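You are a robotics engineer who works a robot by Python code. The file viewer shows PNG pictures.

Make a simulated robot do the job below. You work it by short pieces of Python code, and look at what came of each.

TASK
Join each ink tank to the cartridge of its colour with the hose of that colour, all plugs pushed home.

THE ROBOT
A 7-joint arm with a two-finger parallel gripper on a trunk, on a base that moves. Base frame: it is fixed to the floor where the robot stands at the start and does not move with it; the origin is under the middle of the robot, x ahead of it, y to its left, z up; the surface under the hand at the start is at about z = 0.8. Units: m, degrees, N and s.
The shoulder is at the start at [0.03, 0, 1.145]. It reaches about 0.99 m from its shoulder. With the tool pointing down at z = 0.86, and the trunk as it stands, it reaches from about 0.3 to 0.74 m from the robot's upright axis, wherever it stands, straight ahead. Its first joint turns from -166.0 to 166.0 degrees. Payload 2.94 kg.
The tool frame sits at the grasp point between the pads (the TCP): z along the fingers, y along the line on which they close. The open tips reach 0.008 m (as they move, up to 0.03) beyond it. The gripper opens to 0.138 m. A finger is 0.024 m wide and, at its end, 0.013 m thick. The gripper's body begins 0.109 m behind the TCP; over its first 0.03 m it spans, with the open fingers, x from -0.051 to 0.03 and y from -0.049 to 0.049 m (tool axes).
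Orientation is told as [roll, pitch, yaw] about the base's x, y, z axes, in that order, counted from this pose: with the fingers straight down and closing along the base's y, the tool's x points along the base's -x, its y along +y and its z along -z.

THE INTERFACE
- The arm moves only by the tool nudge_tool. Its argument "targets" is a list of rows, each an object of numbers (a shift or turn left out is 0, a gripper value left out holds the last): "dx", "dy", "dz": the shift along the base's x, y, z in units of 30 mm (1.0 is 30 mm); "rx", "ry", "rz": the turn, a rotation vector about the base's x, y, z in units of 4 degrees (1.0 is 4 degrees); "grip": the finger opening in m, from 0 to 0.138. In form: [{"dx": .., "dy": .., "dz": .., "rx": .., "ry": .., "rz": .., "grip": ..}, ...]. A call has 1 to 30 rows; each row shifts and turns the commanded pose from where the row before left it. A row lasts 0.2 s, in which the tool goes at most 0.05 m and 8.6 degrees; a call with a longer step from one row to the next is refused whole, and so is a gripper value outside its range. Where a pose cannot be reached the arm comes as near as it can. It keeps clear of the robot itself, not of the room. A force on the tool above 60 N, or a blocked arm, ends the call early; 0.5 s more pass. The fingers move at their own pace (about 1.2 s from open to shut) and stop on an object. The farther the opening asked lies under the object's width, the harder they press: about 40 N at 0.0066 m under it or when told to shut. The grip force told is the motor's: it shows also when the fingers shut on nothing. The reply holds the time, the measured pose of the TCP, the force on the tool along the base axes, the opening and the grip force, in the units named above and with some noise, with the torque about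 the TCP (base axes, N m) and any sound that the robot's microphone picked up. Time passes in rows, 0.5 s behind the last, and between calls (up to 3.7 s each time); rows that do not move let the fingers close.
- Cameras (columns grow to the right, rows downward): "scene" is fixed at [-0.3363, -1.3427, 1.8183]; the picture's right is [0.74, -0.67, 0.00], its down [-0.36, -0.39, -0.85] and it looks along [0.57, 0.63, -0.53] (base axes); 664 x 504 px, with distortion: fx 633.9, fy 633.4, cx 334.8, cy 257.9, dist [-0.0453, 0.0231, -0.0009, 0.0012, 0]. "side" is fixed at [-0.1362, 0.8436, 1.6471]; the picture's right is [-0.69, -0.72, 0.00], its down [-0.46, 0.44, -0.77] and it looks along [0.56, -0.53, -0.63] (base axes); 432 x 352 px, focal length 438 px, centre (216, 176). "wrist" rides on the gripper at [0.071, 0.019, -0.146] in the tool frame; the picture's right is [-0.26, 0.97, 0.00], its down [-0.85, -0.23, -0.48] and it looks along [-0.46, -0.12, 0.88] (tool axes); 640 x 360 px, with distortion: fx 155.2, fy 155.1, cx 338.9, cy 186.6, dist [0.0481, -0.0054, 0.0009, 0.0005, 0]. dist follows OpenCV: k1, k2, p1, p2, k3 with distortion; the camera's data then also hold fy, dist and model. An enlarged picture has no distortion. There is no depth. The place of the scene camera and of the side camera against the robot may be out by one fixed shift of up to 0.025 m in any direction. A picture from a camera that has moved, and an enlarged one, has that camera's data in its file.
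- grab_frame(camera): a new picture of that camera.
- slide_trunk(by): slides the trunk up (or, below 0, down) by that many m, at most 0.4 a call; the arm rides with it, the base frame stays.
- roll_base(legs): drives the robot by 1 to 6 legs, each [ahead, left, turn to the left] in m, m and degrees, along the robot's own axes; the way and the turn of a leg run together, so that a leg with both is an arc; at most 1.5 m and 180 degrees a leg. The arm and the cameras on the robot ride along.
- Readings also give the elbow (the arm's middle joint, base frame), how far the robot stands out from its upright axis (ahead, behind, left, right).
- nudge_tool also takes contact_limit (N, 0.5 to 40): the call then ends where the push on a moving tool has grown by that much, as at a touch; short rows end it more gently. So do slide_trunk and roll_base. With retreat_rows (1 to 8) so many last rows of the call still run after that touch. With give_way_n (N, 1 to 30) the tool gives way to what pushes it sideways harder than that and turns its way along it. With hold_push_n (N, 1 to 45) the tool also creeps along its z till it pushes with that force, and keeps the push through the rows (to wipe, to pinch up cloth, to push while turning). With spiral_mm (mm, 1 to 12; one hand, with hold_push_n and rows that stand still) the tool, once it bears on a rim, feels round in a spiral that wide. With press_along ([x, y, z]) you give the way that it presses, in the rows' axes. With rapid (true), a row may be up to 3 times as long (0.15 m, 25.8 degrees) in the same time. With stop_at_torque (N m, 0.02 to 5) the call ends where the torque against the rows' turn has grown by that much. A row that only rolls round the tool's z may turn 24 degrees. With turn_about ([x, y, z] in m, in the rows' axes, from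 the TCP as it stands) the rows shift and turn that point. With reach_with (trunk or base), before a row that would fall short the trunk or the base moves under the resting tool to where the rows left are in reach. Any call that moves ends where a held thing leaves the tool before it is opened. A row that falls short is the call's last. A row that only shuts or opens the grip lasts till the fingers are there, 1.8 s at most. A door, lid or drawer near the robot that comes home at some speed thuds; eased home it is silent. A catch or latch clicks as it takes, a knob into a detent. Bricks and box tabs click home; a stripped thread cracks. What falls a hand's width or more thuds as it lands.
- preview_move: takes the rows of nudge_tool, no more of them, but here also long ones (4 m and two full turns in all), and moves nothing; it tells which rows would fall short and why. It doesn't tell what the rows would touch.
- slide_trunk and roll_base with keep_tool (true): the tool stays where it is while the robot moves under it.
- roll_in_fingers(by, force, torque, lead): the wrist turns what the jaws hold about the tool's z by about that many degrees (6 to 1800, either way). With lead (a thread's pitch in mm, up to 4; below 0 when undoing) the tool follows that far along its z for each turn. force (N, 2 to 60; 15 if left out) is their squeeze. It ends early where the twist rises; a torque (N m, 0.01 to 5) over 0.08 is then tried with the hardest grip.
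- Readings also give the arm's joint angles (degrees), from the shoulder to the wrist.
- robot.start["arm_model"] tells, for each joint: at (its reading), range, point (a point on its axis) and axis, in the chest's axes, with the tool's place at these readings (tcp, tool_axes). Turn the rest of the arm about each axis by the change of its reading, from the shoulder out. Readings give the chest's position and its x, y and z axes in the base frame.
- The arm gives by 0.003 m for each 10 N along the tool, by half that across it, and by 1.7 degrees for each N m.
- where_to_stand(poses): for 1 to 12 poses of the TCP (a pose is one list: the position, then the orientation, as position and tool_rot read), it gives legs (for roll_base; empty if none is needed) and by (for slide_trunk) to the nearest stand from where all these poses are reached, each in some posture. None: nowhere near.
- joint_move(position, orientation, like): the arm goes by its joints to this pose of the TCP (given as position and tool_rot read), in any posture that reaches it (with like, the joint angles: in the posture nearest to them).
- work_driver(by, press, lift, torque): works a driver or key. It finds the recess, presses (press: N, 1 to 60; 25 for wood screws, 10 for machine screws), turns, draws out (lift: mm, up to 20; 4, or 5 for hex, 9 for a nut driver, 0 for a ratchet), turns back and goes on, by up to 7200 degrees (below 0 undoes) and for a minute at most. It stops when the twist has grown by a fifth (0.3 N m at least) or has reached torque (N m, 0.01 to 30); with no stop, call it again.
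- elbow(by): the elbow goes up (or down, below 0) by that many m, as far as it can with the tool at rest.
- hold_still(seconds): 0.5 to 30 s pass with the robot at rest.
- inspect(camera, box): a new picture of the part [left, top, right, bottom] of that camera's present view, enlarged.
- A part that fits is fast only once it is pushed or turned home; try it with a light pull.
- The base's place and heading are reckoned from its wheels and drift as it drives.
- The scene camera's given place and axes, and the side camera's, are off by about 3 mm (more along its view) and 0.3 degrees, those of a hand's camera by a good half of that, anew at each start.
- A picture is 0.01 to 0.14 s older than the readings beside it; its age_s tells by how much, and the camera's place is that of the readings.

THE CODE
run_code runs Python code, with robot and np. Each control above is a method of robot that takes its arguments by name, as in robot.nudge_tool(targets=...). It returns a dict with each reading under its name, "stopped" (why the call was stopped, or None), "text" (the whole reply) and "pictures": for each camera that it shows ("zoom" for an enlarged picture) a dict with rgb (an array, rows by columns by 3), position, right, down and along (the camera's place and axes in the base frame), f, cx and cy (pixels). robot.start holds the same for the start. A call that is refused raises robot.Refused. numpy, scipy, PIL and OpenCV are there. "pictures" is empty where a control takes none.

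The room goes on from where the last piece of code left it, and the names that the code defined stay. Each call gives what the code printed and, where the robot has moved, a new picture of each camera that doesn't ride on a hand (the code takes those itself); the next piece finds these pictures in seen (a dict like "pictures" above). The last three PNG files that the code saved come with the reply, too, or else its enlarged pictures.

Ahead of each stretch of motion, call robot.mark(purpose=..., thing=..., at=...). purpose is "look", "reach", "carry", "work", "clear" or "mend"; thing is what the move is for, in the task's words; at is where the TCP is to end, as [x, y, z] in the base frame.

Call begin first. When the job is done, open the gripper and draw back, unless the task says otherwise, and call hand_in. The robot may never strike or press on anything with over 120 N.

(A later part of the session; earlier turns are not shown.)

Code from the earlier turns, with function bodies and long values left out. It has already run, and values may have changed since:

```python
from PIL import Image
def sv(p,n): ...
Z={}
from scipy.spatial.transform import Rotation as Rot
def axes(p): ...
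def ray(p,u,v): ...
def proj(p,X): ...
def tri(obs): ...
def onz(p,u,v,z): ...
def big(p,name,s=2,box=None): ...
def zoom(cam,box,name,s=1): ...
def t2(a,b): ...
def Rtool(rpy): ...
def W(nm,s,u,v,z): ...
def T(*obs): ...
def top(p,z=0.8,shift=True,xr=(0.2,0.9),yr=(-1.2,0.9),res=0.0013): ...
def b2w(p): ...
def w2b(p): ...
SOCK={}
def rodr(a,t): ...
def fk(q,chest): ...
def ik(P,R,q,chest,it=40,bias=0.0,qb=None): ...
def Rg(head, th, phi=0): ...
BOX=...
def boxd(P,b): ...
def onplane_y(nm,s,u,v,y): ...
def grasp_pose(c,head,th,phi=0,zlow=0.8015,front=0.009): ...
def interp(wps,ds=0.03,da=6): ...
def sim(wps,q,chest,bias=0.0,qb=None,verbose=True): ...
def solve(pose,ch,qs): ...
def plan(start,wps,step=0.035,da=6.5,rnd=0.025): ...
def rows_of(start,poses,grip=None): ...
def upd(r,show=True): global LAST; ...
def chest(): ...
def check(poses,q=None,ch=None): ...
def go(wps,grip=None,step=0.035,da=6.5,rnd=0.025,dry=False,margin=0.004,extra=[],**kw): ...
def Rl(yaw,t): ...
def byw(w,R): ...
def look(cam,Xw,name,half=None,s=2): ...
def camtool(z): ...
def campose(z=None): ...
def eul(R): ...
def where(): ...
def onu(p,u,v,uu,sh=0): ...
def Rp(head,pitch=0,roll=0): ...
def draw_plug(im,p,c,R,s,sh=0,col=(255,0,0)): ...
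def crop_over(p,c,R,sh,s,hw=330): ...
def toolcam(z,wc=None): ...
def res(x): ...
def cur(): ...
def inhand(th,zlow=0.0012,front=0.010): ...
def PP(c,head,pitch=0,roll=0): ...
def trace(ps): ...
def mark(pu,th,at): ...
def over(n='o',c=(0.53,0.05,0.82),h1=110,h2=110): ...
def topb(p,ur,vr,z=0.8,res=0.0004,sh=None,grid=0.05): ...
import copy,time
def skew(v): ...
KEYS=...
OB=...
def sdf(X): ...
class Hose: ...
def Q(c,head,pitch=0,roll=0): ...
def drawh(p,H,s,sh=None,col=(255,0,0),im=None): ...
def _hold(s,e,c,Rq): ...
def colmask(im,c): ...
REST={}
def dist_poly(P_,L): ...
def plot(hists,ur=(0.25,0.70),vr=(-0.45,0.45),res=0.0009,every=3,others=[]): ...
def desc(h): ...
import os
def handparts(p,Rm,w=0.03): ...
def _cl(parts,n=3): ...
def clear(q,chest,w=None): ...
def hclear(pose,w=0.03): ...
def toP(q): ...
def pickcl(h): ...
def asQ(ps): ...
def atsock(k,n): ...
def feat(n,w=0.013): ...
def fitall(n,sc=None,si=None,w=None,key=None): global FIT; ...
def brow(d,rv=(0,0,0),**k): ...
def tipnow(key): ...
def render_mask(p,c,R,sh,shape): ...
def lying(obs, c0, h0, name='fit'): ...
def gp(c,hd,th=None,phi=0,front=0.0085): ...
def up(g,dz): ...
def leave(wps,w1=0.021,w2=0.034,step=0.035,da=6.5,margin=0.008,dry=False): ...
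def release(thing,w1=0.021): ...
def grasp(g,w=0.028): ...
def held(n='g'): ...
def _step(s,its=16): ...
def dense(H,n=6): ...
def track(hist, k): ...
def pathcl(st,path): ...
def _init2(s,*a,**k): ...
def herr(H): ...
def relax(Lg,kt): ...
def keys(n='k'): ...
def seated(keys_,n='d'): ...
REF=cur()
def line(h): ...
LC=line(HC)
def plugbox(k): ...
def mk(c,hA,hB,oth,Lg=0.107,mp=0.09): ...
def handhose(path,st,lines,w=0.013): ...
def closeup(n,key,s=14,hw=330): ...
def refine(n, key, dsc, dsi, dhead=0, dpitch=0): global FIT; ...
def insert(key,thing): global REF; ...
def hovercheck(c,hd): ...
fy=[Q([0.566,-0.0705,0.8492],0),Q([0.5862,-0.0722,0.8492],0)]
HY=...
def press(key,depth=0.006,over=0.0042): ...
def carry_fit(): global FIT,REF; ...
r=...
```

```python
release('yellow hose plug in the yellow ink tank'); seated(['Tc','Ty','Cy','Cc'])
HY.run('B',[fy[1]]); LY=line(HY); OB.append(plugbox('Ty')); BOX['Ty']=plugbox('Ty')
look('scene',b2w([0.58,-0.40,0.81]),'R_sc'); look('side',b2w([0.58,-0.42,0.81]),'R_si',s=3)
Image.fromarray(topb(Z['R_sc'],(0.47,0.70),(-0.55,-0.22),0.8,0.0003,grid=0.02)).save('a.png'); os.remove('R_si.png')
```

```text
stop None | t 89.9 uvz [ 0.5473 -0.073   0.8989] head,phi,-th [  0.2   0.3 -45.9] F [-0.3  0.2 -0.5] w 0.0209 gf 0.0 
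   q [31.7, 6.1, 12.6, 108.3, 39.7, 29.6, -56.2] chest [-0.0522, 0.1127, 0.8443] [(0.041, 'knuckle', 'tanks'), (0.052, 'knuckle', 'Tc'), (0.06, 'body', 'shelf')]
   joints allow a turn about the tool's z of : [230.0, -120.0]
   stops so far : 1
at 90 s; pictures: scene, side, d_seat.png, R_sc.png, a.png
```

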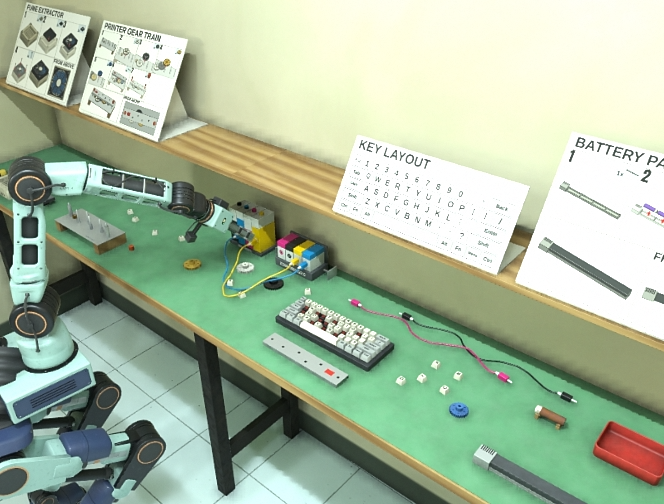

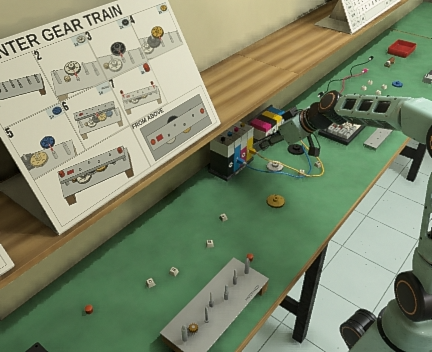

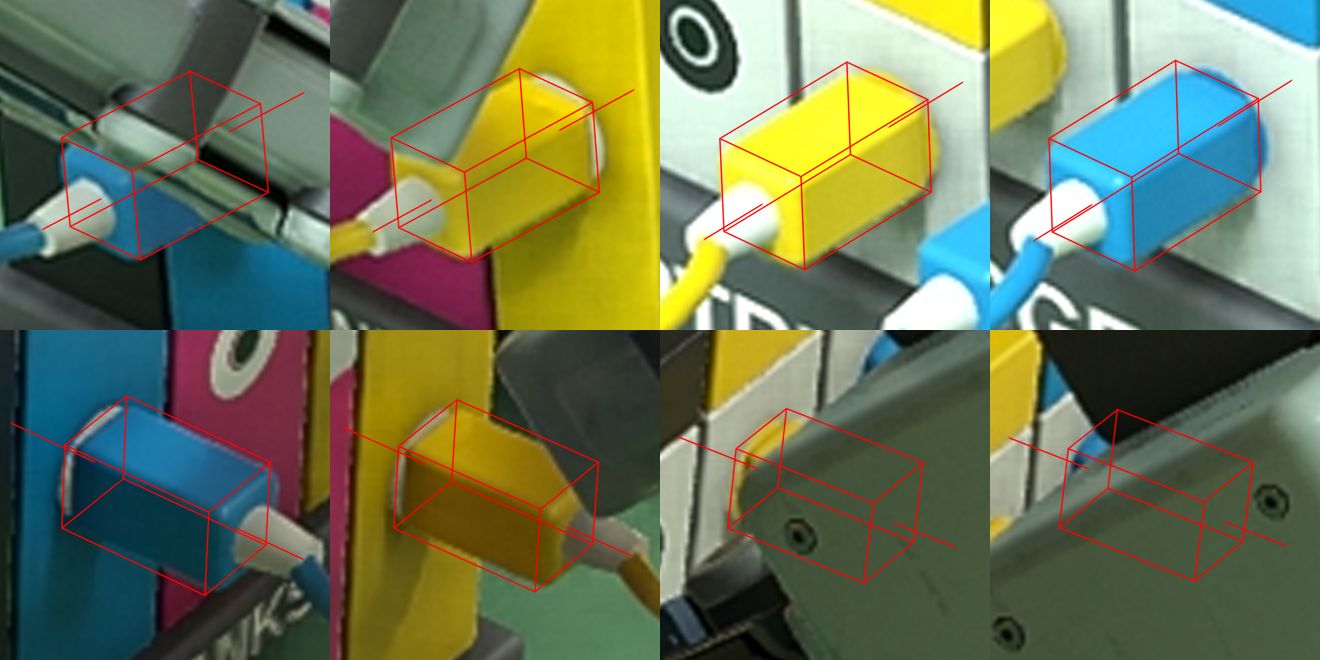

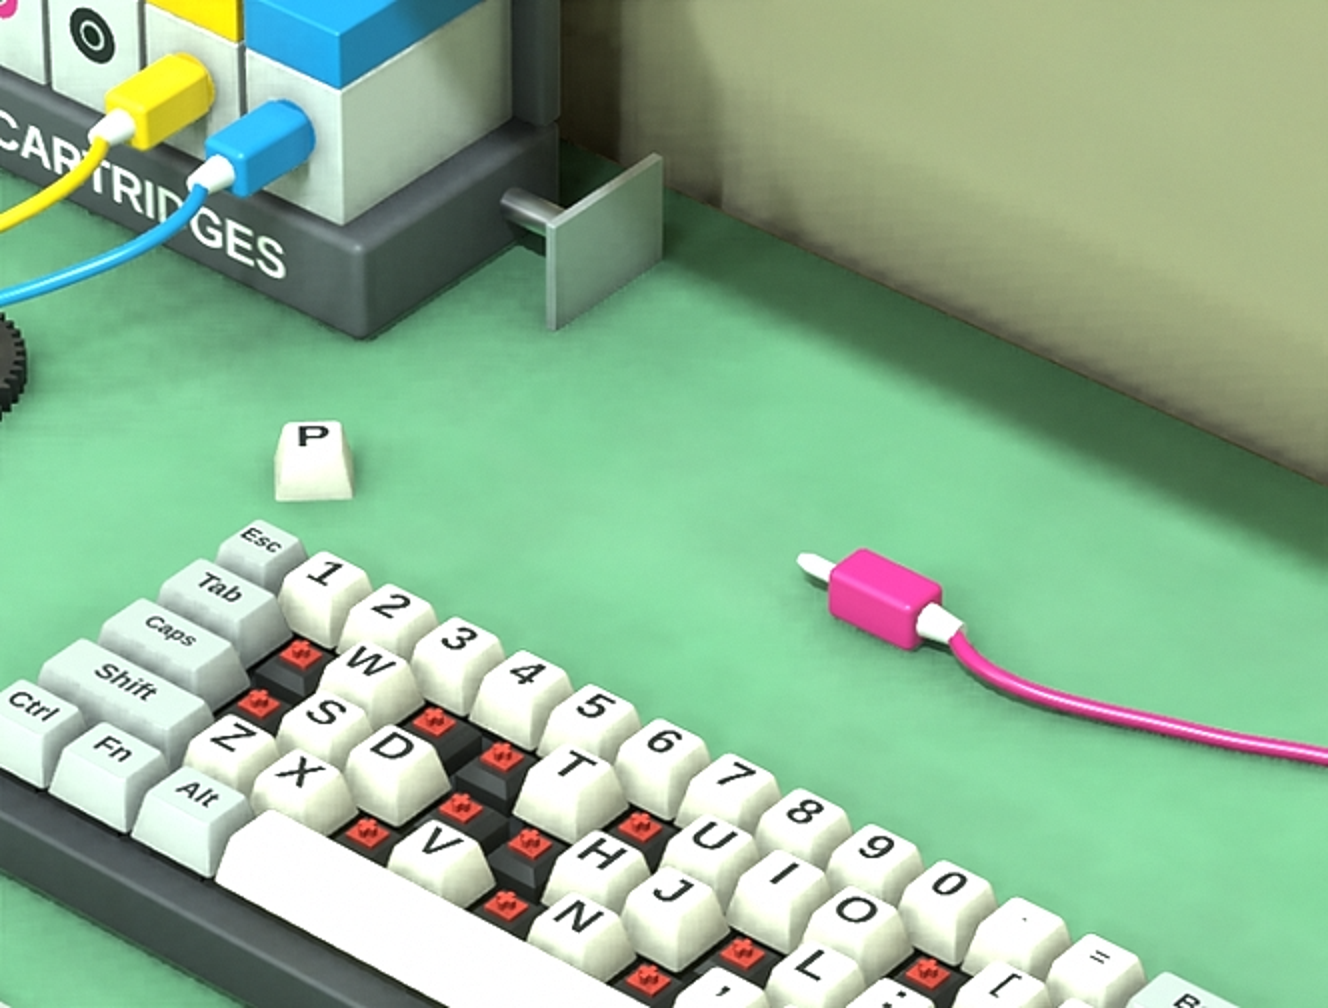

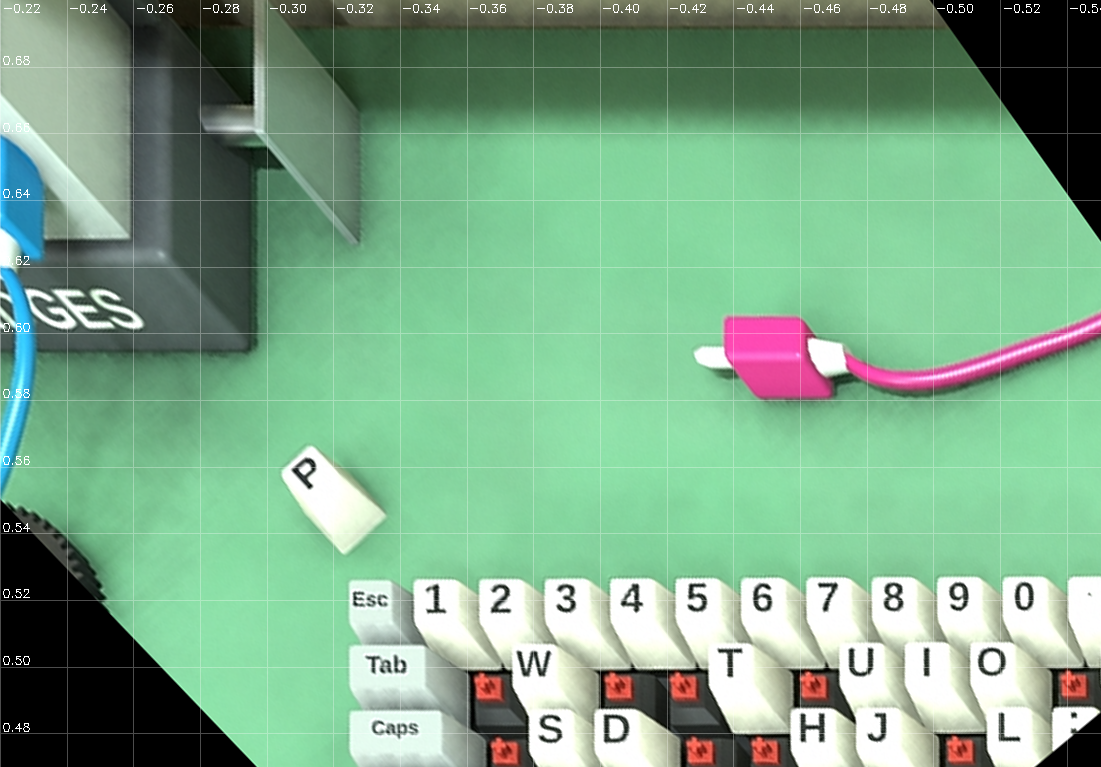

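```python
LY=LY.copy(); dM=np.linalg.norm(LY[:,:2]-KEYS['M'],axis=1); LY[:,2]+=0.006*np.exp(-(dM/0.06)**2)
BOX['keyb']=([0.39,-0.67,0.8],[0.511,-0.345,0.83]); OB[4]=([0.40,-0.66,0.7],[0.509,-0.345,0.824])
HOLD=inhand(46,0.0012,0.0088)
HM0=mk('m',90,-98,[LC,LY],Lg=0.108); qm=HM0.plug('A'); print(qm[0],desc(HM0))
fm=[Q([0.566,-0.04,0.8494],0),Q([0.5862,-0.0401,0.8494],0)]
s1=[Q([0.584,-0.453,0.818],88,2,-2),Q([0.575,-0.42,0.845],86,6,-18)]
cands=[s1+[Q([0.545,-0.33,0.895],88,4,-32),Q([0.52,-0.17,0.92],80,4,-30),Q([0.50,-0.06,0.94],50,0,-6),Q([0.535,-0.04,0.90],10)]+fm,
s1+[Q([0.545,-0.33,0.895],88,4,-32),Q([0.49,-0.19,0.94],70,4,-25),Q([0.46,-0.08,0.97],45,0,-6),Q([0.53,-0.04,0.91],10)]+fm]
ims=[];HMs=[]
def pickinfo(h,lines,ths=(42,46)):
    c,e=desc(h); o=[]
    for th in ths:
        g=grasp_pose(c[:2],e[0],th); X=w2b(g[0]+g[1]@[0.077,0.021,-0.158]); o.append((th,hclear(g),round(min(np.linalg.norm(dense(L)-X,axis=1).min() for L in lines+[line(h)])-0.022,3)))
    return o
for p_ in cands:
    h=copy.deepcopy(HM0); hist,m=h.run('A',p_); HMs.append(h); print(m,desc(h),pathcl(qm,p_[:-1]),handhose(p_[:-1],qm,[LC,LY]),'\n  ',pickinfo(h,[LC,LY])); ims.append(plot([hist],ur=(0.36,0.70),vr=(-1.0,0.1),others=[LC,LY]))
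Image.fromarray(np.vstack(ims)).save('a.png')
```

```text
[ 0.5859 -0.4579  0.8065] (array([ 0.576, -0.897,  0.806]), array([-98.,  -3.,   0.]))
{'A': 0.026, 'M': 0.018, 'P': 0.018} (array([ 0.522, -0.417,  0.806]), array([-74.,  -3.,  -3.])) (0.026, 'wrist', 'shelf') 0.009 
   [(42, [(-0.007, 'knuckle', 'keyb'), (0.031, 'wrist', 'shelf')], np.float64(0.04)), (46, [(-0.009, 'knuckle', 'keyb'), (0.046, 'body', 'Cc')], np.float64(0.028))]
{'A': 0.021, 'M': 0.013, 'P': 0.022} (array([ 0.524, -0.413,  0.806]), array([-72.,  -3.,  -1.])) (0.026, 'wrist', 'shelf') 0.009 
   [(42, [(-0.007, 'knuckle', 'keyb'), (0.033, 'wrist', 'shelf')], np.float64(0.041)), (46, [(-0.009, 'knuckle', 'keyb'), (0.047, 'body', 'Cc')], np.float64(0.03))]
at 90 s; pictures: a.png
```

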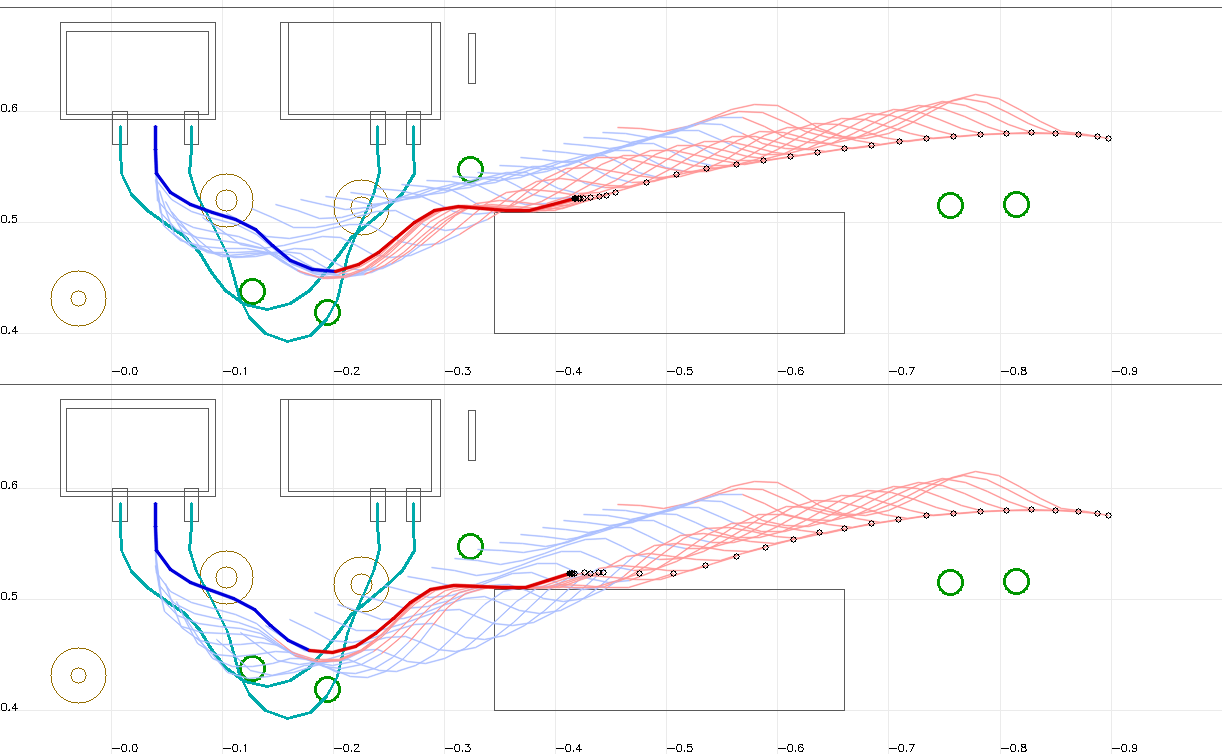

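```python
import inspect as _ins
from PIL import Image
p=robot.grab_frame(camera='scene')['pictures']['scene']
Image.fromarray(p['rgb']).resize((1328,1008),Image.LANCZOS).save('sc_now.png')
```

```text
sv (p, n)
zoom (cam, box, name, s=1)
axes (p)
ray (p, u, v)
proj (p, X)
tri (obs)
onz (p, u, v, z)
big (p, name, s=2, box=None)
t2 (a, b)
Rtool (rpy)
res (x)
W (nm, s, u, v, z)
T (*obs)
top (p, z=0.8, shift=True, xr=(0.2, 0.9), yr=(-1.2, 0.9), res=0.0013)
b2w (p)
w2b (p)
rodr (a, t)
fk (q, chest)
ik (P, R, q, chest, it=40, bias=0.0, qb=None)
Rg (head, th, phi=0)
boxd (P, b)
clear (q, chest, w=None)
onplane_y (nm, s, u, v, y)
grasp_pose (c, head, th, phi=0, zlow=0.8015, front=0.009)
interp (wps, ds=0.03, da=6)
sim (wps, q, chest, bias=0.0, qb=None, verbose=True)
ins (v)
solve (pose, ch, qs)
plan (start, wps, step=0.035, da=6.5, rnd=0.025)
rows_of (start, poses, grip=None)
upd (r, show=True)
chest ()
cur ()
check (poses, q=None, ch=None)
Rl (yaw, t)
byw (w, R)
look (cam, Xw, name, half=None, s=2)
camtool (z)
campose (z=None)
eul (R)
where ()
onu (p, u, v, uu, sh=0)
Rp (head, pitch=0, roll=0)
draw_plug (im, p, c, R, s, sh=0, col=(255, 0, 0))
crop_over (p, c, R, sh, s, hw=330)
Q (c, head, pitch=0, roll=0)
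toolcam (z, wc=None)
inhand (th, zlow=0.0012, front=0.01)
PP (c, head, pitch=0, roll=0)
trace (ps)
mark (pu, th, at)
over (n='o', c=(0.53, 0.05, 0.82), h1=110, h2=110)
topb (p, ur, vr, z=0.8, res=0.0004, sh=None, grid=0.05)
skew (v)
sdf (X)
drawh (p, H, s, sh=None, col=(255, 0, 0), im=None)
_hold (s, e, c, Rq)
_step (s, its=16)
colmask (im, c)
dist_poly (P_, L)
plot (hists, ur=(0.25, 0.7), vr=(-0.45, 0.45), res=0.0009, every=3, others=[])
desc (h)
handparts (p, Rm, w=0.03)
_cl (parts, n=3)
hclear (pose, w=0.03)
toP (q)
pickcl (h)
asQ (ps)
atsock (k, n)
feat (n, w=0.013)
fitall (n, sc=None, si=None, w=None, key=None)
brow (d, rv=(0, 0, 0), **k)
tipnow (key)
render_mask (p, c, R, sh, shape)
lying (obs, c0, h0, name='fit')
gp (c, hd, th=None, phi=0, front=0.0085)
up (g, dz)
leave (wps, w1=0.021, w2=0.034, step=0.035, da=6.5, margin=0.008, dry=False)
release (thing, w1=0.021)
grasp (g, w=0.028)
held (n='g')
dense (H, n=6)
track (hist, k)
pathcl (st, path)
_init (s, pts, hA, hB, Lg=0.068, mp=0.25, kt=0.8, N=20)
_init2 (s, *a, **k)
herr (H)
relax (Lg, kt)
keys (n='k')
insert (key, thing)
seated (keys_, n='d')
closeup (n, key, s=14, hw=330)
press (key, depth=0.006, over=0.0042)
line (h)
plugbox (k)
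mk (c, hA, hB, oth, Lg=0.107, mp=0.09)
handhose (path, st, lines, w=0.013)
refine (n, key, dsc, dsi, dhead=0, dpitch=0)
hovercheck (c, hd)
carry_fit ()
pickinfo (h, lines, ths=(42, 46))
at 90 s; pictures: sc_now.png
```

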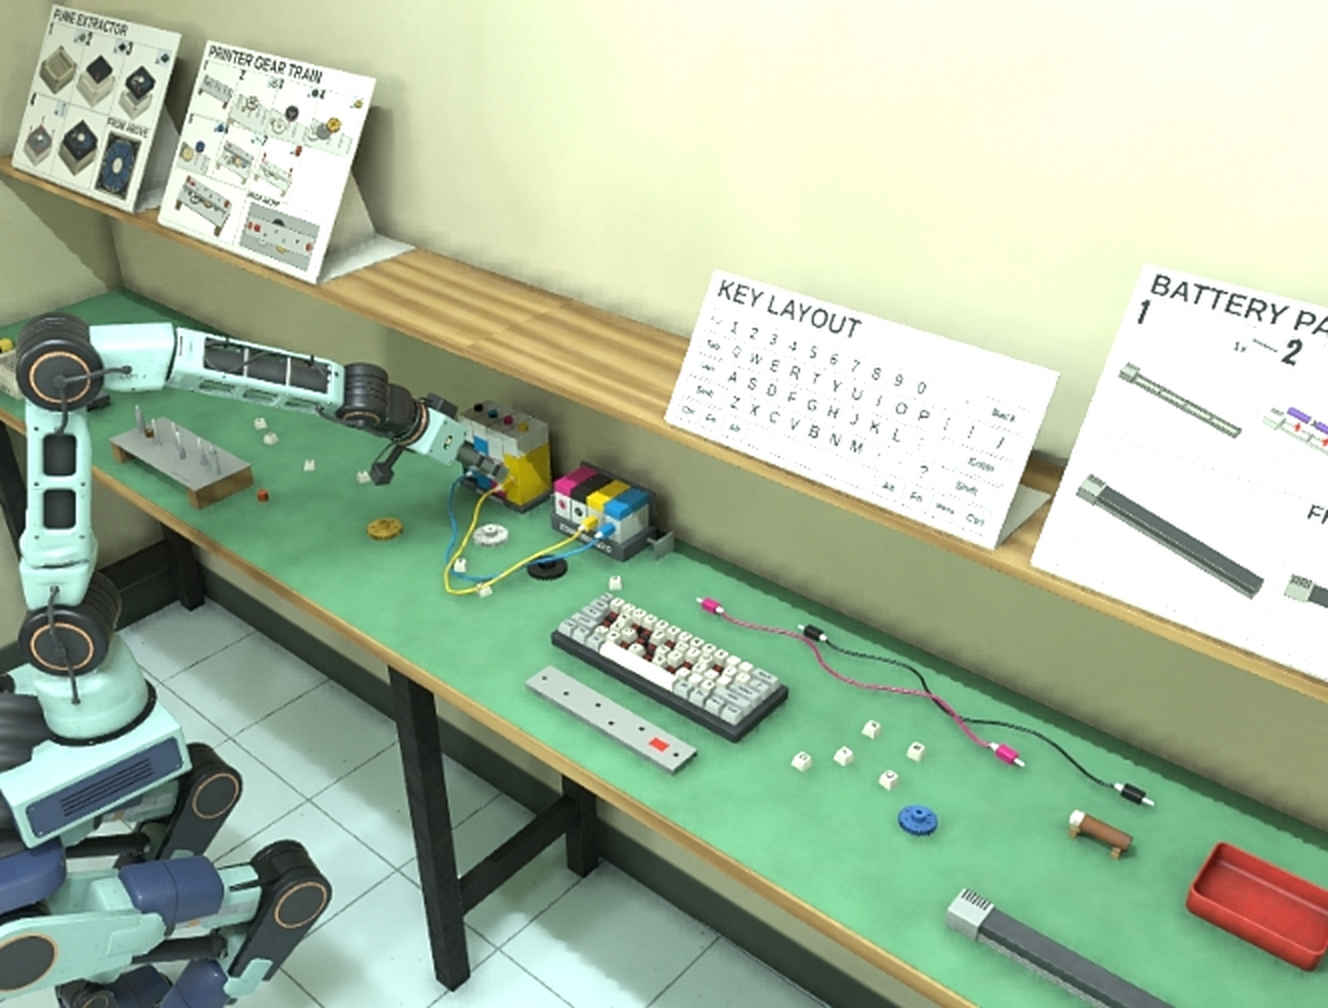

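```python
z=zoom('scene',[200,180,460,378],'ov1'); z2=zoom('scene',[340,250,600,448],'ov2'); os.remove('ov1.png'); os.remove('ov2.png')
Image.fromarray(topb(z,(0.30,0.71),(-0.70,0.10),0.803,0.0005)).save('top1.png')
Image.fromarray(topb(z2,(0.30,0.71),(-1.15,-0.35),0.803,0.0005)).save('top2.png')
print(np.round(REST['m'],3)); print(np.round(REST['k'],3)); print(np.round(LC,3)); print(np.round(LY,3))
```

```text
[[ 0.586 -0.479]
 [ 0.584 -0.489]
 [ 0.583 -0.499]
 [ 0.585 -0.509]
 [ 0.588 -0.519]
 [ 0.592 -0.529]
 [ 0.595 -0.539]
 [ 0.599 -0.549]
 [ 0.603 -0.559]
 [ 0.607 -0.569]
 [ 0.61  -0.579]
 [ 0.611 -0.589]
 [ 0.61  -0.599]
 [ 0.606 -0.609]
 [ 0.6   -0.618]
 [ 0.591 -0.628]
 [ 0.584 -0.638]
 [ 0.58  -0.648]
 [ 0.577 -0.658]
 [ 0.575 -0.668]
 [ 0.575 -0.678]
 [ 0.577 -0.688]
 [ 0.578 -0.698]
 [ 0.582 -0.708]
 [ 0.588 -0.718]
 [ 0.594 -0.728]
 [ 0.599 -0.738]
 [ 0.604 -0.748]
 [ 0.609 -0.758]
 [ 0.614 -0.768]
 [ 0.616 -0.778]
 [ 0.615 -0.788]
 [ 0.612 -0.798]
 [ 0.607 -0.808]
 [ 0.602 -0.818]
 [ 0.595 -0.828]
 [ 0.589 -0.838]
 [ 0.584 -0.848]
 [ 0.58  -0.858]
 [ 0.58  -0.868]
 [ 0.578 -0.878]]
[[ 0.623 -0.618]
 [ 0.621 -0.628]
 [ 0.621 -0.638]
 [ 0.625 -0.658]
 [ 0.633 -0.678]
 [ 0.64  -0.698]
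 [ 0.647 -0.722]
 [ 0.64  -0.746]
 [ 0.621 -0.766]
 [ 0.608 -0.79 ]
 [ 0.601 -0.818]
 [ 0.606 -0.838]
 [ 0.618 -0.858]
 [ 0.629 -0.878]
 [ 0.635 -0.906]
 [ 0.63  -0.934]
 [ 0.619 -0.958]
 [ 0.61  -0.978]
 [ 0.606 -1.   ]
 [ 0.608 -1.01 ]
 [ 0.608 -1.015]]
[[ 0.586 -0.272  0.849]
 [ 0.565 -0.272  0.849]
 [ 0.544 -0.273  0.847]
 [ 0.526 -0.262  0.843]
 [ 0.512 -0.248  0.837]
 [ 0.499 -0.232  0.831]
 [ 0.486 -0.217  0.824]
 [ 0.47  -0.204  0.818]
 [ 0.454 -0.192  0.812]
 [ 0.438 -0.178  0.806]
 [ 0.427 -0.161  0.802]
 [ 0.422 -0.141  0.801]
 [ 0.426 -0.12   0.802]
 [ 0.438 -0.103  0.806]
 [ 0.455 -0.09   0.811]
 [ 0.472 -0.08   0.817]
 [ 0.487 -0.066  0.823]
 [ 0.499 -0.049  0.829]
 [ 0.511 -0.033  0.835]
 [ 0.525 -0.018  0.841]
 [ 0.544 -0.009  0.846]
 [ 0.565 -0.008  0.848]
 [ 0.586 -0.008  0.849]]
[[ 0.586 -0.24   0.849]
 [ 0.565 -0.24   0.849]
 [ 0.544 -0.242  0.847]
 [ 0.525 -0.236  0.843]
 [ 0.506 -0.228  0.838]
 [ 0.488 -0.22   0.832]
 [ 0.469 -0.213  0.827]
 [ 0.45  -0.208  0.822]
 [ 0.43  -0.203  0.817]
 [ 0.412 -0.194  0.812]
 [ 0.398 -0.179  0.807]
 [ 0.393 -0.159  0.804]
 [ 0.399 -0.139  0.804]
 [ 0.414 -0.125  0.807]
 [ 0.433 -0.116  0.812]
 [ 0.452 -0.11   0.817]
 [ 0.471 -0.104  0.823]
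 [ 0.489 -0.096  0.829]
 [ 0.507 -0.086  0.835]
 [ 0.525 -0.077  0.841]
 [ 0.544 -0.071  0.846]
 [ 0.565 -0.072  0.848]
 [ 0.586 -0.072  0.848]]
at 90 s; pictures: top1.png, top2.png
```

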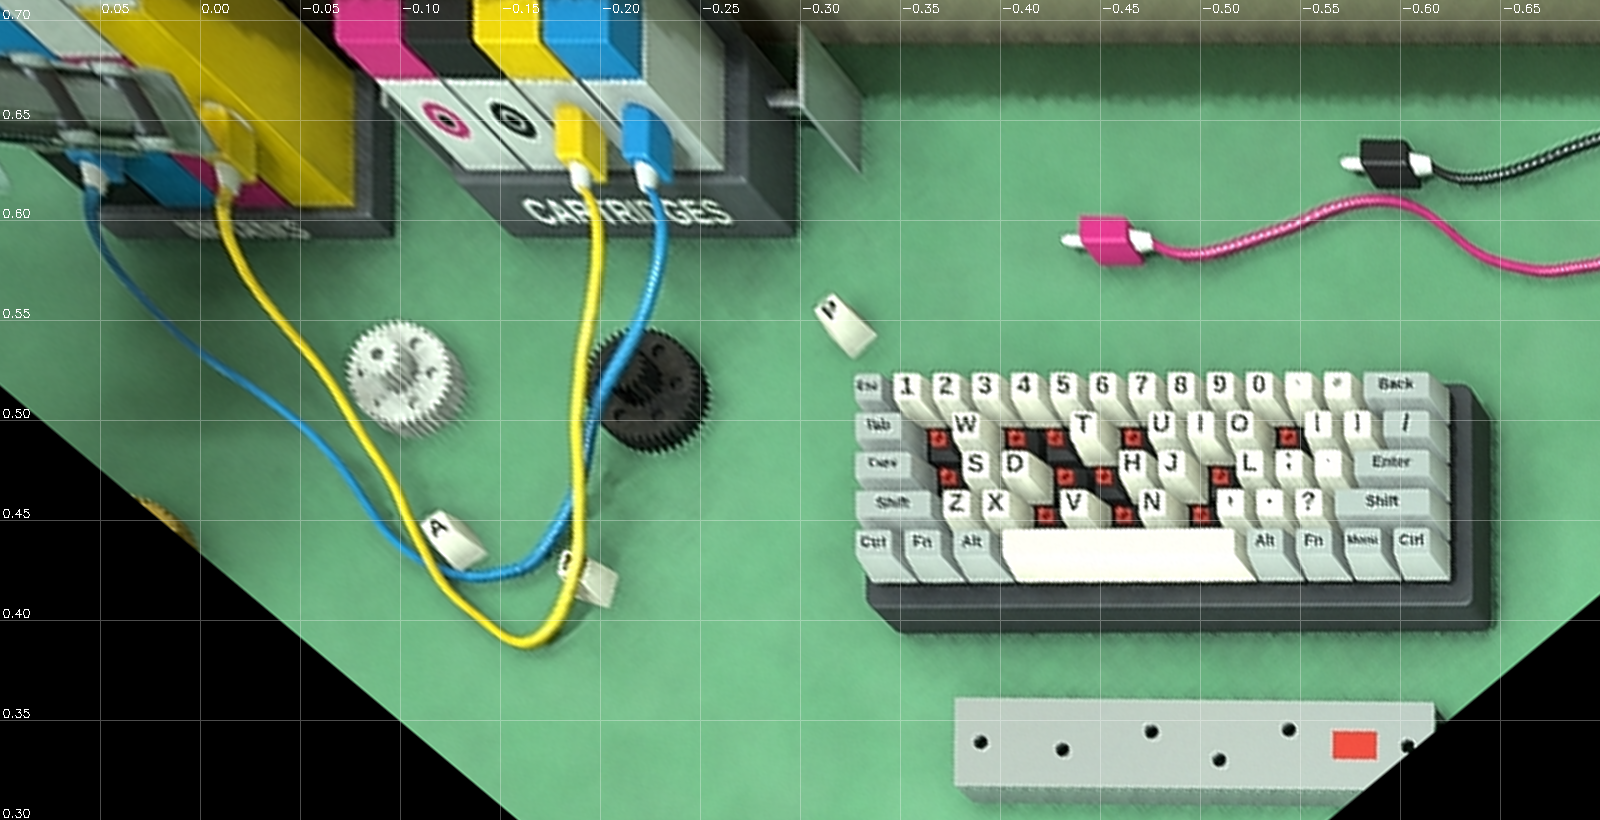

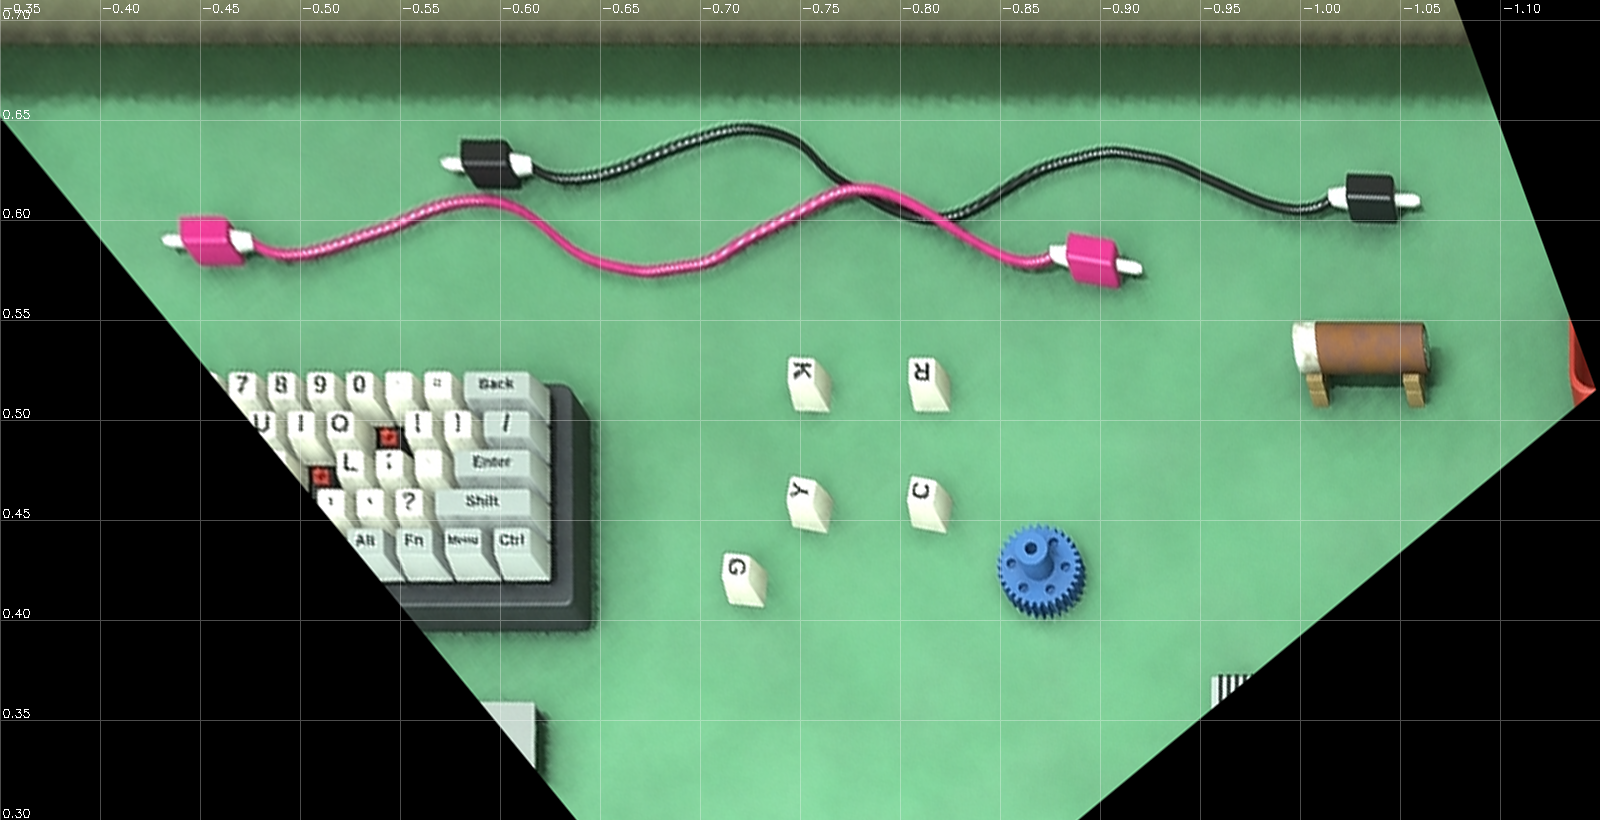

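```python
import copy,time,os
print(os.cpu_count())
t0=time.time()
def trypath(H0,st,path,lines,show=True):
    h=copy.deepcopy(H0); hist,md=h.run('A',path)
    if show: print(desc(h),md,pathcl(st,path),handhose(path,st,lines),pickinfo(h,lines,(40,46)))
    return h,hist
s1=[Q([0.584,-0.453,0.818],89,2,-2),Q([0.58,-0.42,0.845],90,6,-18)]
cands={
 'a':s1+[Q([0.56,-0.33,0.90],92,4,-36),Q([0.555,-0.17,0.925],94,4,-42),Q([0.55,0.015,0.925],92,4,-42),Q([0.545,0.0,0.925],55,0,-15),Q([0.55,-0.036,0.89],10)]+fm,
 'b':s1+[Q([0.56,-0.33,0.90],92,4,-36),Q([0.555,-0.17,0.925],94,4,-42),Q([0.55,-0.01,0.925],92,4,-42),Q([0.55,-0.015,0.925],55,0,-15),Q([0.555,-0.038,0.89],10)]+fm,
}
R_={}
for k,pth in cands.items():
    R_[k]=trypath(HM0,qm,pth,[LC,LY]); print(time.time()-t0)
Image.fromarray(np.vstack([plot([R_[k][1]],ur=(0.35,0.7),vr=(-0.95,0.15),res=0.0008,every=4,others=[LC,LY]) for k in R_])).save('pl.png')
```

```text
2
(array([ 0.576, -0.408,  0.806]), array([-88.,  -1.,   6.])) {'P': 0.002} (0.012, 'body', 'shelf') 0.009 [(40, [(0.002, 'cam', 'cart'), (0.015, 'body', 'cart')], np.float64(0.035)), (46, [(-0.016, 'cam', 'cart'), (0.004, 'body', 'cart')], np.float64(0.021))]
7.639298439025879
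(array([ 0.575, -0.421,  0.806]), array([-80.,  -3.,  -6.])) {'P': 0.002} (0.007, 'body', 'shelf') 0.009 [(40, [(0.015, 'cam', 'cart'), (0.016, 'body', 'cart')], np.float64(0.033)), (46, [(0.004, 'body', 'cart'), (0.009, 'cam', 'cart')], np.float64(0.016))]
14.899413824081421
at 90 s; pictures: pl.png
```

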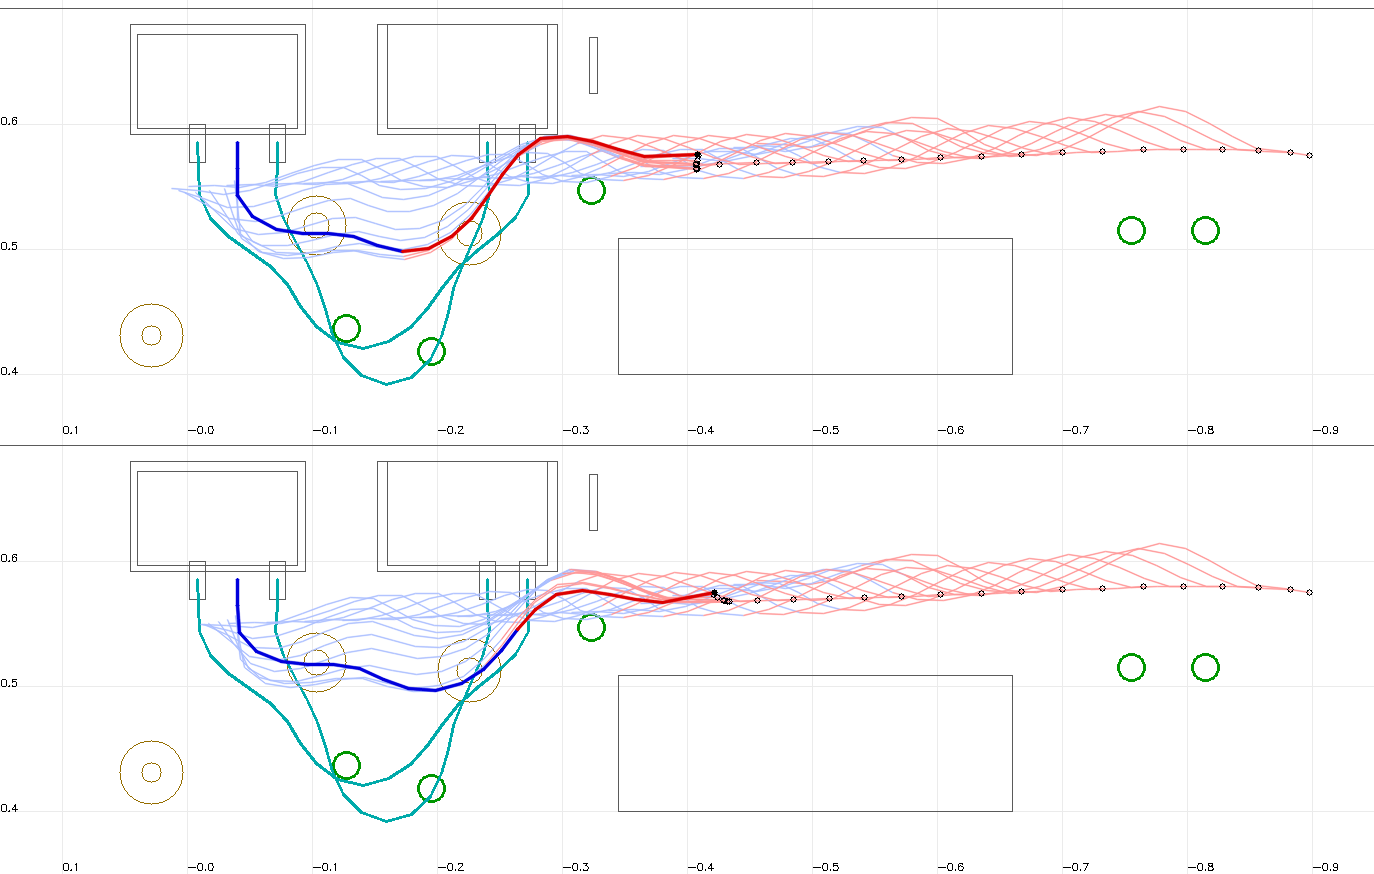

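```python
def crossings(X,L):
    a=X[:-1,None];d=(X[1:]-X[:-1])[:,None];b=L[None,:-1];e=(L[1:]-L[:-1])[None]
    cr=lambda p,q:p[...,0]*q[...,1]-p[...,1]*q[...,0]
    den=cr(d,e)+1e-15; t=cr(b-a,e)/den; u=cr(b-a,d)/den; o=[]
    for i,j in zip(*np.nonzero((t>=0)&(t<1)&(u>=0)&(u<1))):
        n=np.cross(d[i,0],e[0,j]); n=n/np.linalg.norm(n)*np.sign(n[2]); n[2]=max(n[2],0.5); n/=np.linalg.norm(n)
        k=i+(t[i,j]>0.5); pm=X[i]+t[i,j]*d[i,0]; po=L[j]+u[i,j]*e[0,j]
        o.append((k,n,po+(X[k]-pm)))
    return o
def _step2(s,its=14):
    kc=40.;kf=30.;eps=1e-4; Xp=s.pts(); n=s.N+2; free=s.bi>0; kk=np.tile(s.k,(n-1,1)); kk[[0,-1]]*=2
    if getattr(s,'nextA',None) is not None: s.x0=s.nextA[0]; s.R=s.R.copy(); s.R[0]=s.nextA[1]; s.nextA=None
    for m,_ in s.fix.values(): free=free&~m
    oth=getattr(s,'others',[]); CR_=[]
    def sd(X):
        D,G=sdf(X); Do=np.ones((len(oth),len(X))); Go=np.zeros((len(oth),len(X),3))
        for j,c in enumerate(CR_):
            for k,nn,p0 in c: Do[j,k]=nn@(X[k]-p0)-0.0025; Go[j,k]=nn
        return np.vstack([D,Do]),np.vstack([G,Go])
    def ev(R,Nf):
        X,d,r,o=s.geo(s.x0,R); F=R[:-1]@s.rest; e=Rot.from_matrix(F.transpose(0,2,1)@R[1:]).as_rotvec()
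        D,G=sd(X); pen=np.maximum(s.rad-D,0)*free; sl=np.sqrt(((X-Xp)[:,:2]**2).sum(1)+eps**2)
        En=0.5*(kk*e*e).sum()+(s.w*X[:,2]).sum()+0.5*kc*(pen**2).sum()+(s.mu*Nf*sl).sum()+sum(0.5*kf*((X[m]-t)**2).sum() for m,t in s.fix.values())
        return En,X,d,r,F,e,pen,G,sl,D
    if s.Nf is None: s.Nf=s.w*free
    X=Xp
    for it in range(its):
        if it in (0,4,8): CR_=[crossings(X[:2*s.N],L) for L in oth]
        En,X,d,r,F,e,pen,G,sl,D=ev(s.R,s.Nf)
        g=np.zeros_like(X); g[:,2]=s.w; g-=kc*np.einsum('on,oni->ni',pen,G); act=np.clip(1-(D-s.rad)/0.001,0,1)**2*free
        Hp=kc*np.einsum('on,oni,onj->nij',act,G,G)+0.01*np.eye(3)
        c=s.mu*s.Nf/sl; g[:,:2]+=c[:,None]*(X-Xp)[:,:2]; c=s.mu*s.Nf/np.maximum(sl,0.004*0.5**it); Hp[:,0,0]+=c; Hp[:,1,1]+=c
        for m,t in s.fix.values(): g[m]+=kf*(X[m]-t); Hp[m]+=kf*np.eye(3)
        A=(np.arange(n)[None,:]<s.bi[:,None])[:,:,None]*d[None]; A[np.arange(len(X)),s.bi]=r
        J=(-skew(A)).transpose(0,2,1,3).reshape(len(X),3,3*n)
        Jf=J.reshape(-1,3*n); gr=Jf.T@g.ravel(); H=Jf.T@(Hp@J).reshape(-1,3*n); geo=np.maximum(-np.einsum('pni,pi->n',A,g),0)
        for i in range(n-1):
            K=F[i]@np.diag(kk[i])@F[i].T; t=F[i]@((np.eye(3)+0.5*skew(e[i]))@(kk[i]*e[i])); a=slice(3*i,3+3*i); b=slice(3+3*i,6+3*i); tx=s.R[i+1][:,0]
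            gr[b]+=t;gr[a]-=t;H[a,a]+=K;H[b,b]+=K+geo[i+1]*(np.eye(3)-np.outer(tx,tx));H[a,b]-=K;H[b,a]-=K
        dx=np.r_[0,0,0,-np.linalg.solve(H[3:,3:]+1e-4*np.eye(3*n-3),gr[3:])]; dx*=min(1,0.15/(np.abs(dx).max()+1e-12))
        for al in (1,0.5,0.2,0.07,0.02):
            R=Rot.from_rotvec(al*dx.reshape(-1,3)).as_matrix()@s.R; o=ev(R,s.Nf)
            if o[0]<En: s.R=R; X,pen,G=o[1],o[6],o[7]; break
        if it>=its//2: s.Nf=0.8*s.Nf+0.2*np.minimum(kc*(pen*np.maximum(G[...,2],0)).sum(0),0.2)
Hose.step=_step2
t0=time.time()
cands['c']=[Q([0.584,-0.453,0.818],88,2,-2),Q([0.575,-0.42,0.845],86,6,-18),Q([0.545,-0.33,0.895],88,4,-32),Q([0.52,-0.17,0.92],80,4,-30),Q([0.50,-0.06,0.94],50,0,-6),Q([0.535,-0.04,0.90],10)]+fm
for k,pth in cands.items():
    R_[k]=trypath(HM0,qm,pth,[LC,LY]); print(time.time()-t0)
Image.fromarray(np.vstack([plot([R_[k][1]],ur=(0.38,0.66),vr=(-0.95,0.15),res=0.0008,every=4,others=[LC,LY]) for k in R_])).save('pl.png')
```

```text
(array([ 0.564, -0.415,  0.807]), array([-82.,  14.,  14.])) {'P': 0.001} (0.012, 'body', 'shelf') 0.009 [(40, [(0.01, 'knuckle', 'keyb'), (0.015, 'body', 'cart')], np.float64(0.034)), (46, [(0.004, 'body', 'cart'), (0.01, 'knuckle', 'keyb')], np.float64(0.018))]
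3.614171266555786
(array([ 0.566, -0.42 ,  0.806]), array([-68.,  -2., -11.])) {'P': -0.012} (0.007, 'body', 'shelf') 0.009 [(40, [(0.008, 'knuckle', 'keyb'), (0.021, 'wrist', 'shelf')], np.float64(0.039)), (46, [(0.007, 'knuckle', 'keyb'), (0.026, 'body', 'cart')], np.float64(0.022))]
7.118100166320801
(array([ 0.522, -0.418,  0.806]), array([-74.,  -3.,  -9.])) {'A': 0.032, 'M': 0.021, 'P': 0.018} (0.013, 'knuckle', 'Tc') 0.009 [(40, [(-0.006, 'knuckle', 'keyb'), (0.024, 'wrist', 'shelf')], np.float64(0.046)), (46, [(-0.009, 'knuckle', 'keyb'), (0.046, 'body', 'Cc')], np.float64(0.028))]
9.998164892196655
at 90 s; pictures: pl.png
```

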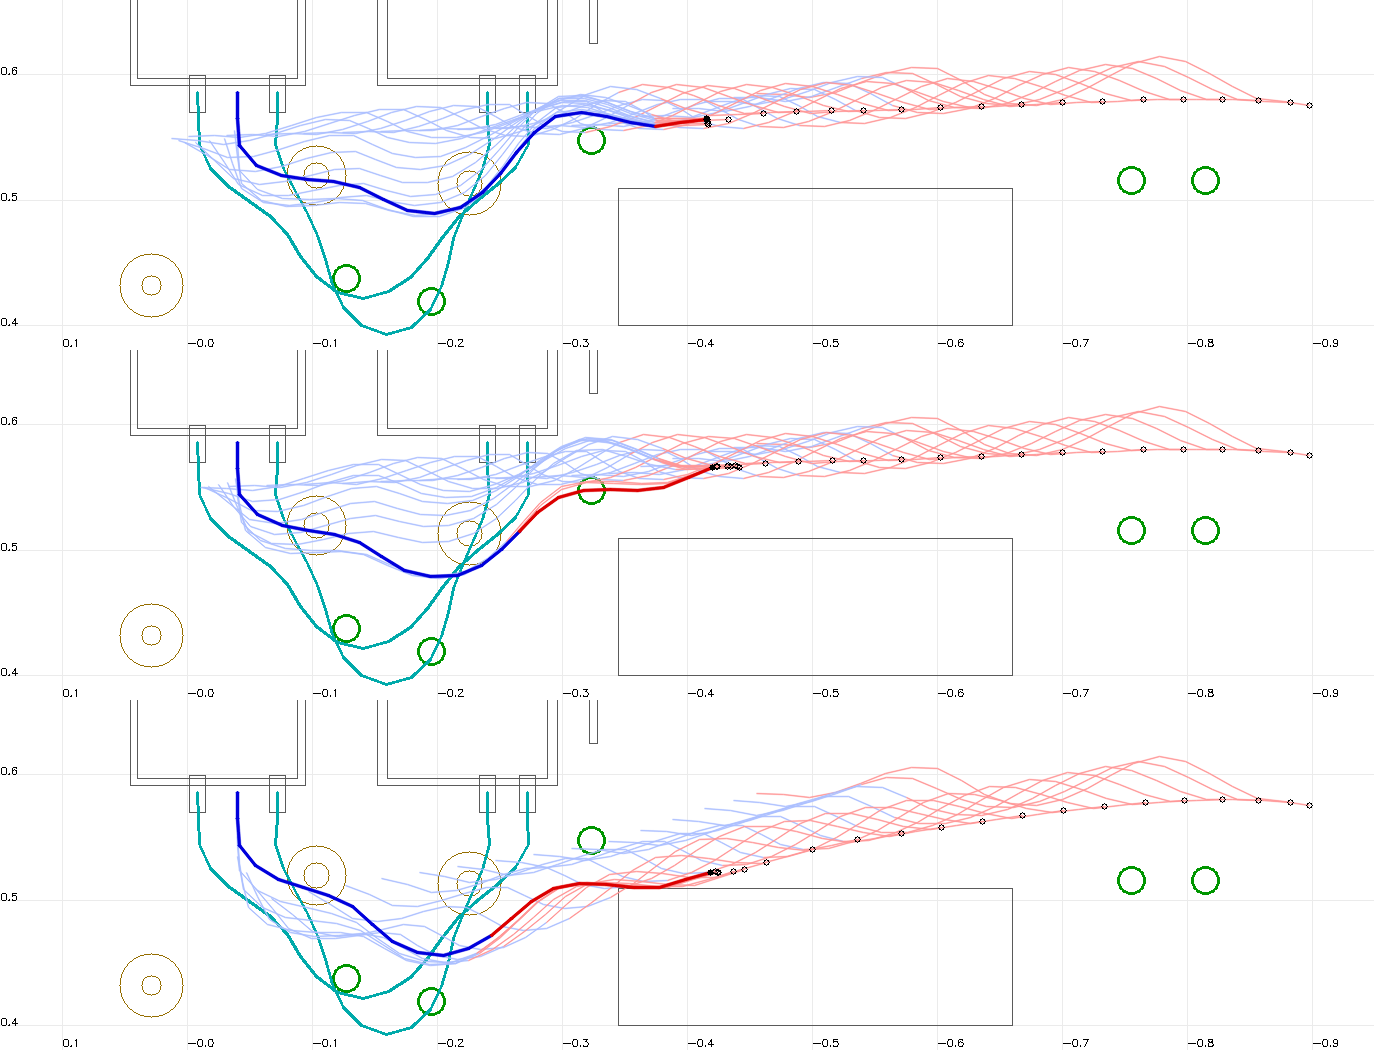

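```python
X=b2w([0.52,-0.33,0.81]); look('scene',X,'p0_sc'); look('side',X,'p0_si',s=3)
Image.fromarray(np.hstack([topb(Z['p0_sc'],(0.46,0.60),(-0.40,-0.27),z,0.0002,grid=0.02) for z in (0.80,0.8115)])).save('top1.png')
```

```text
at 90 s; pictures: p0_sc.png, p0_si.png, top1.png
```

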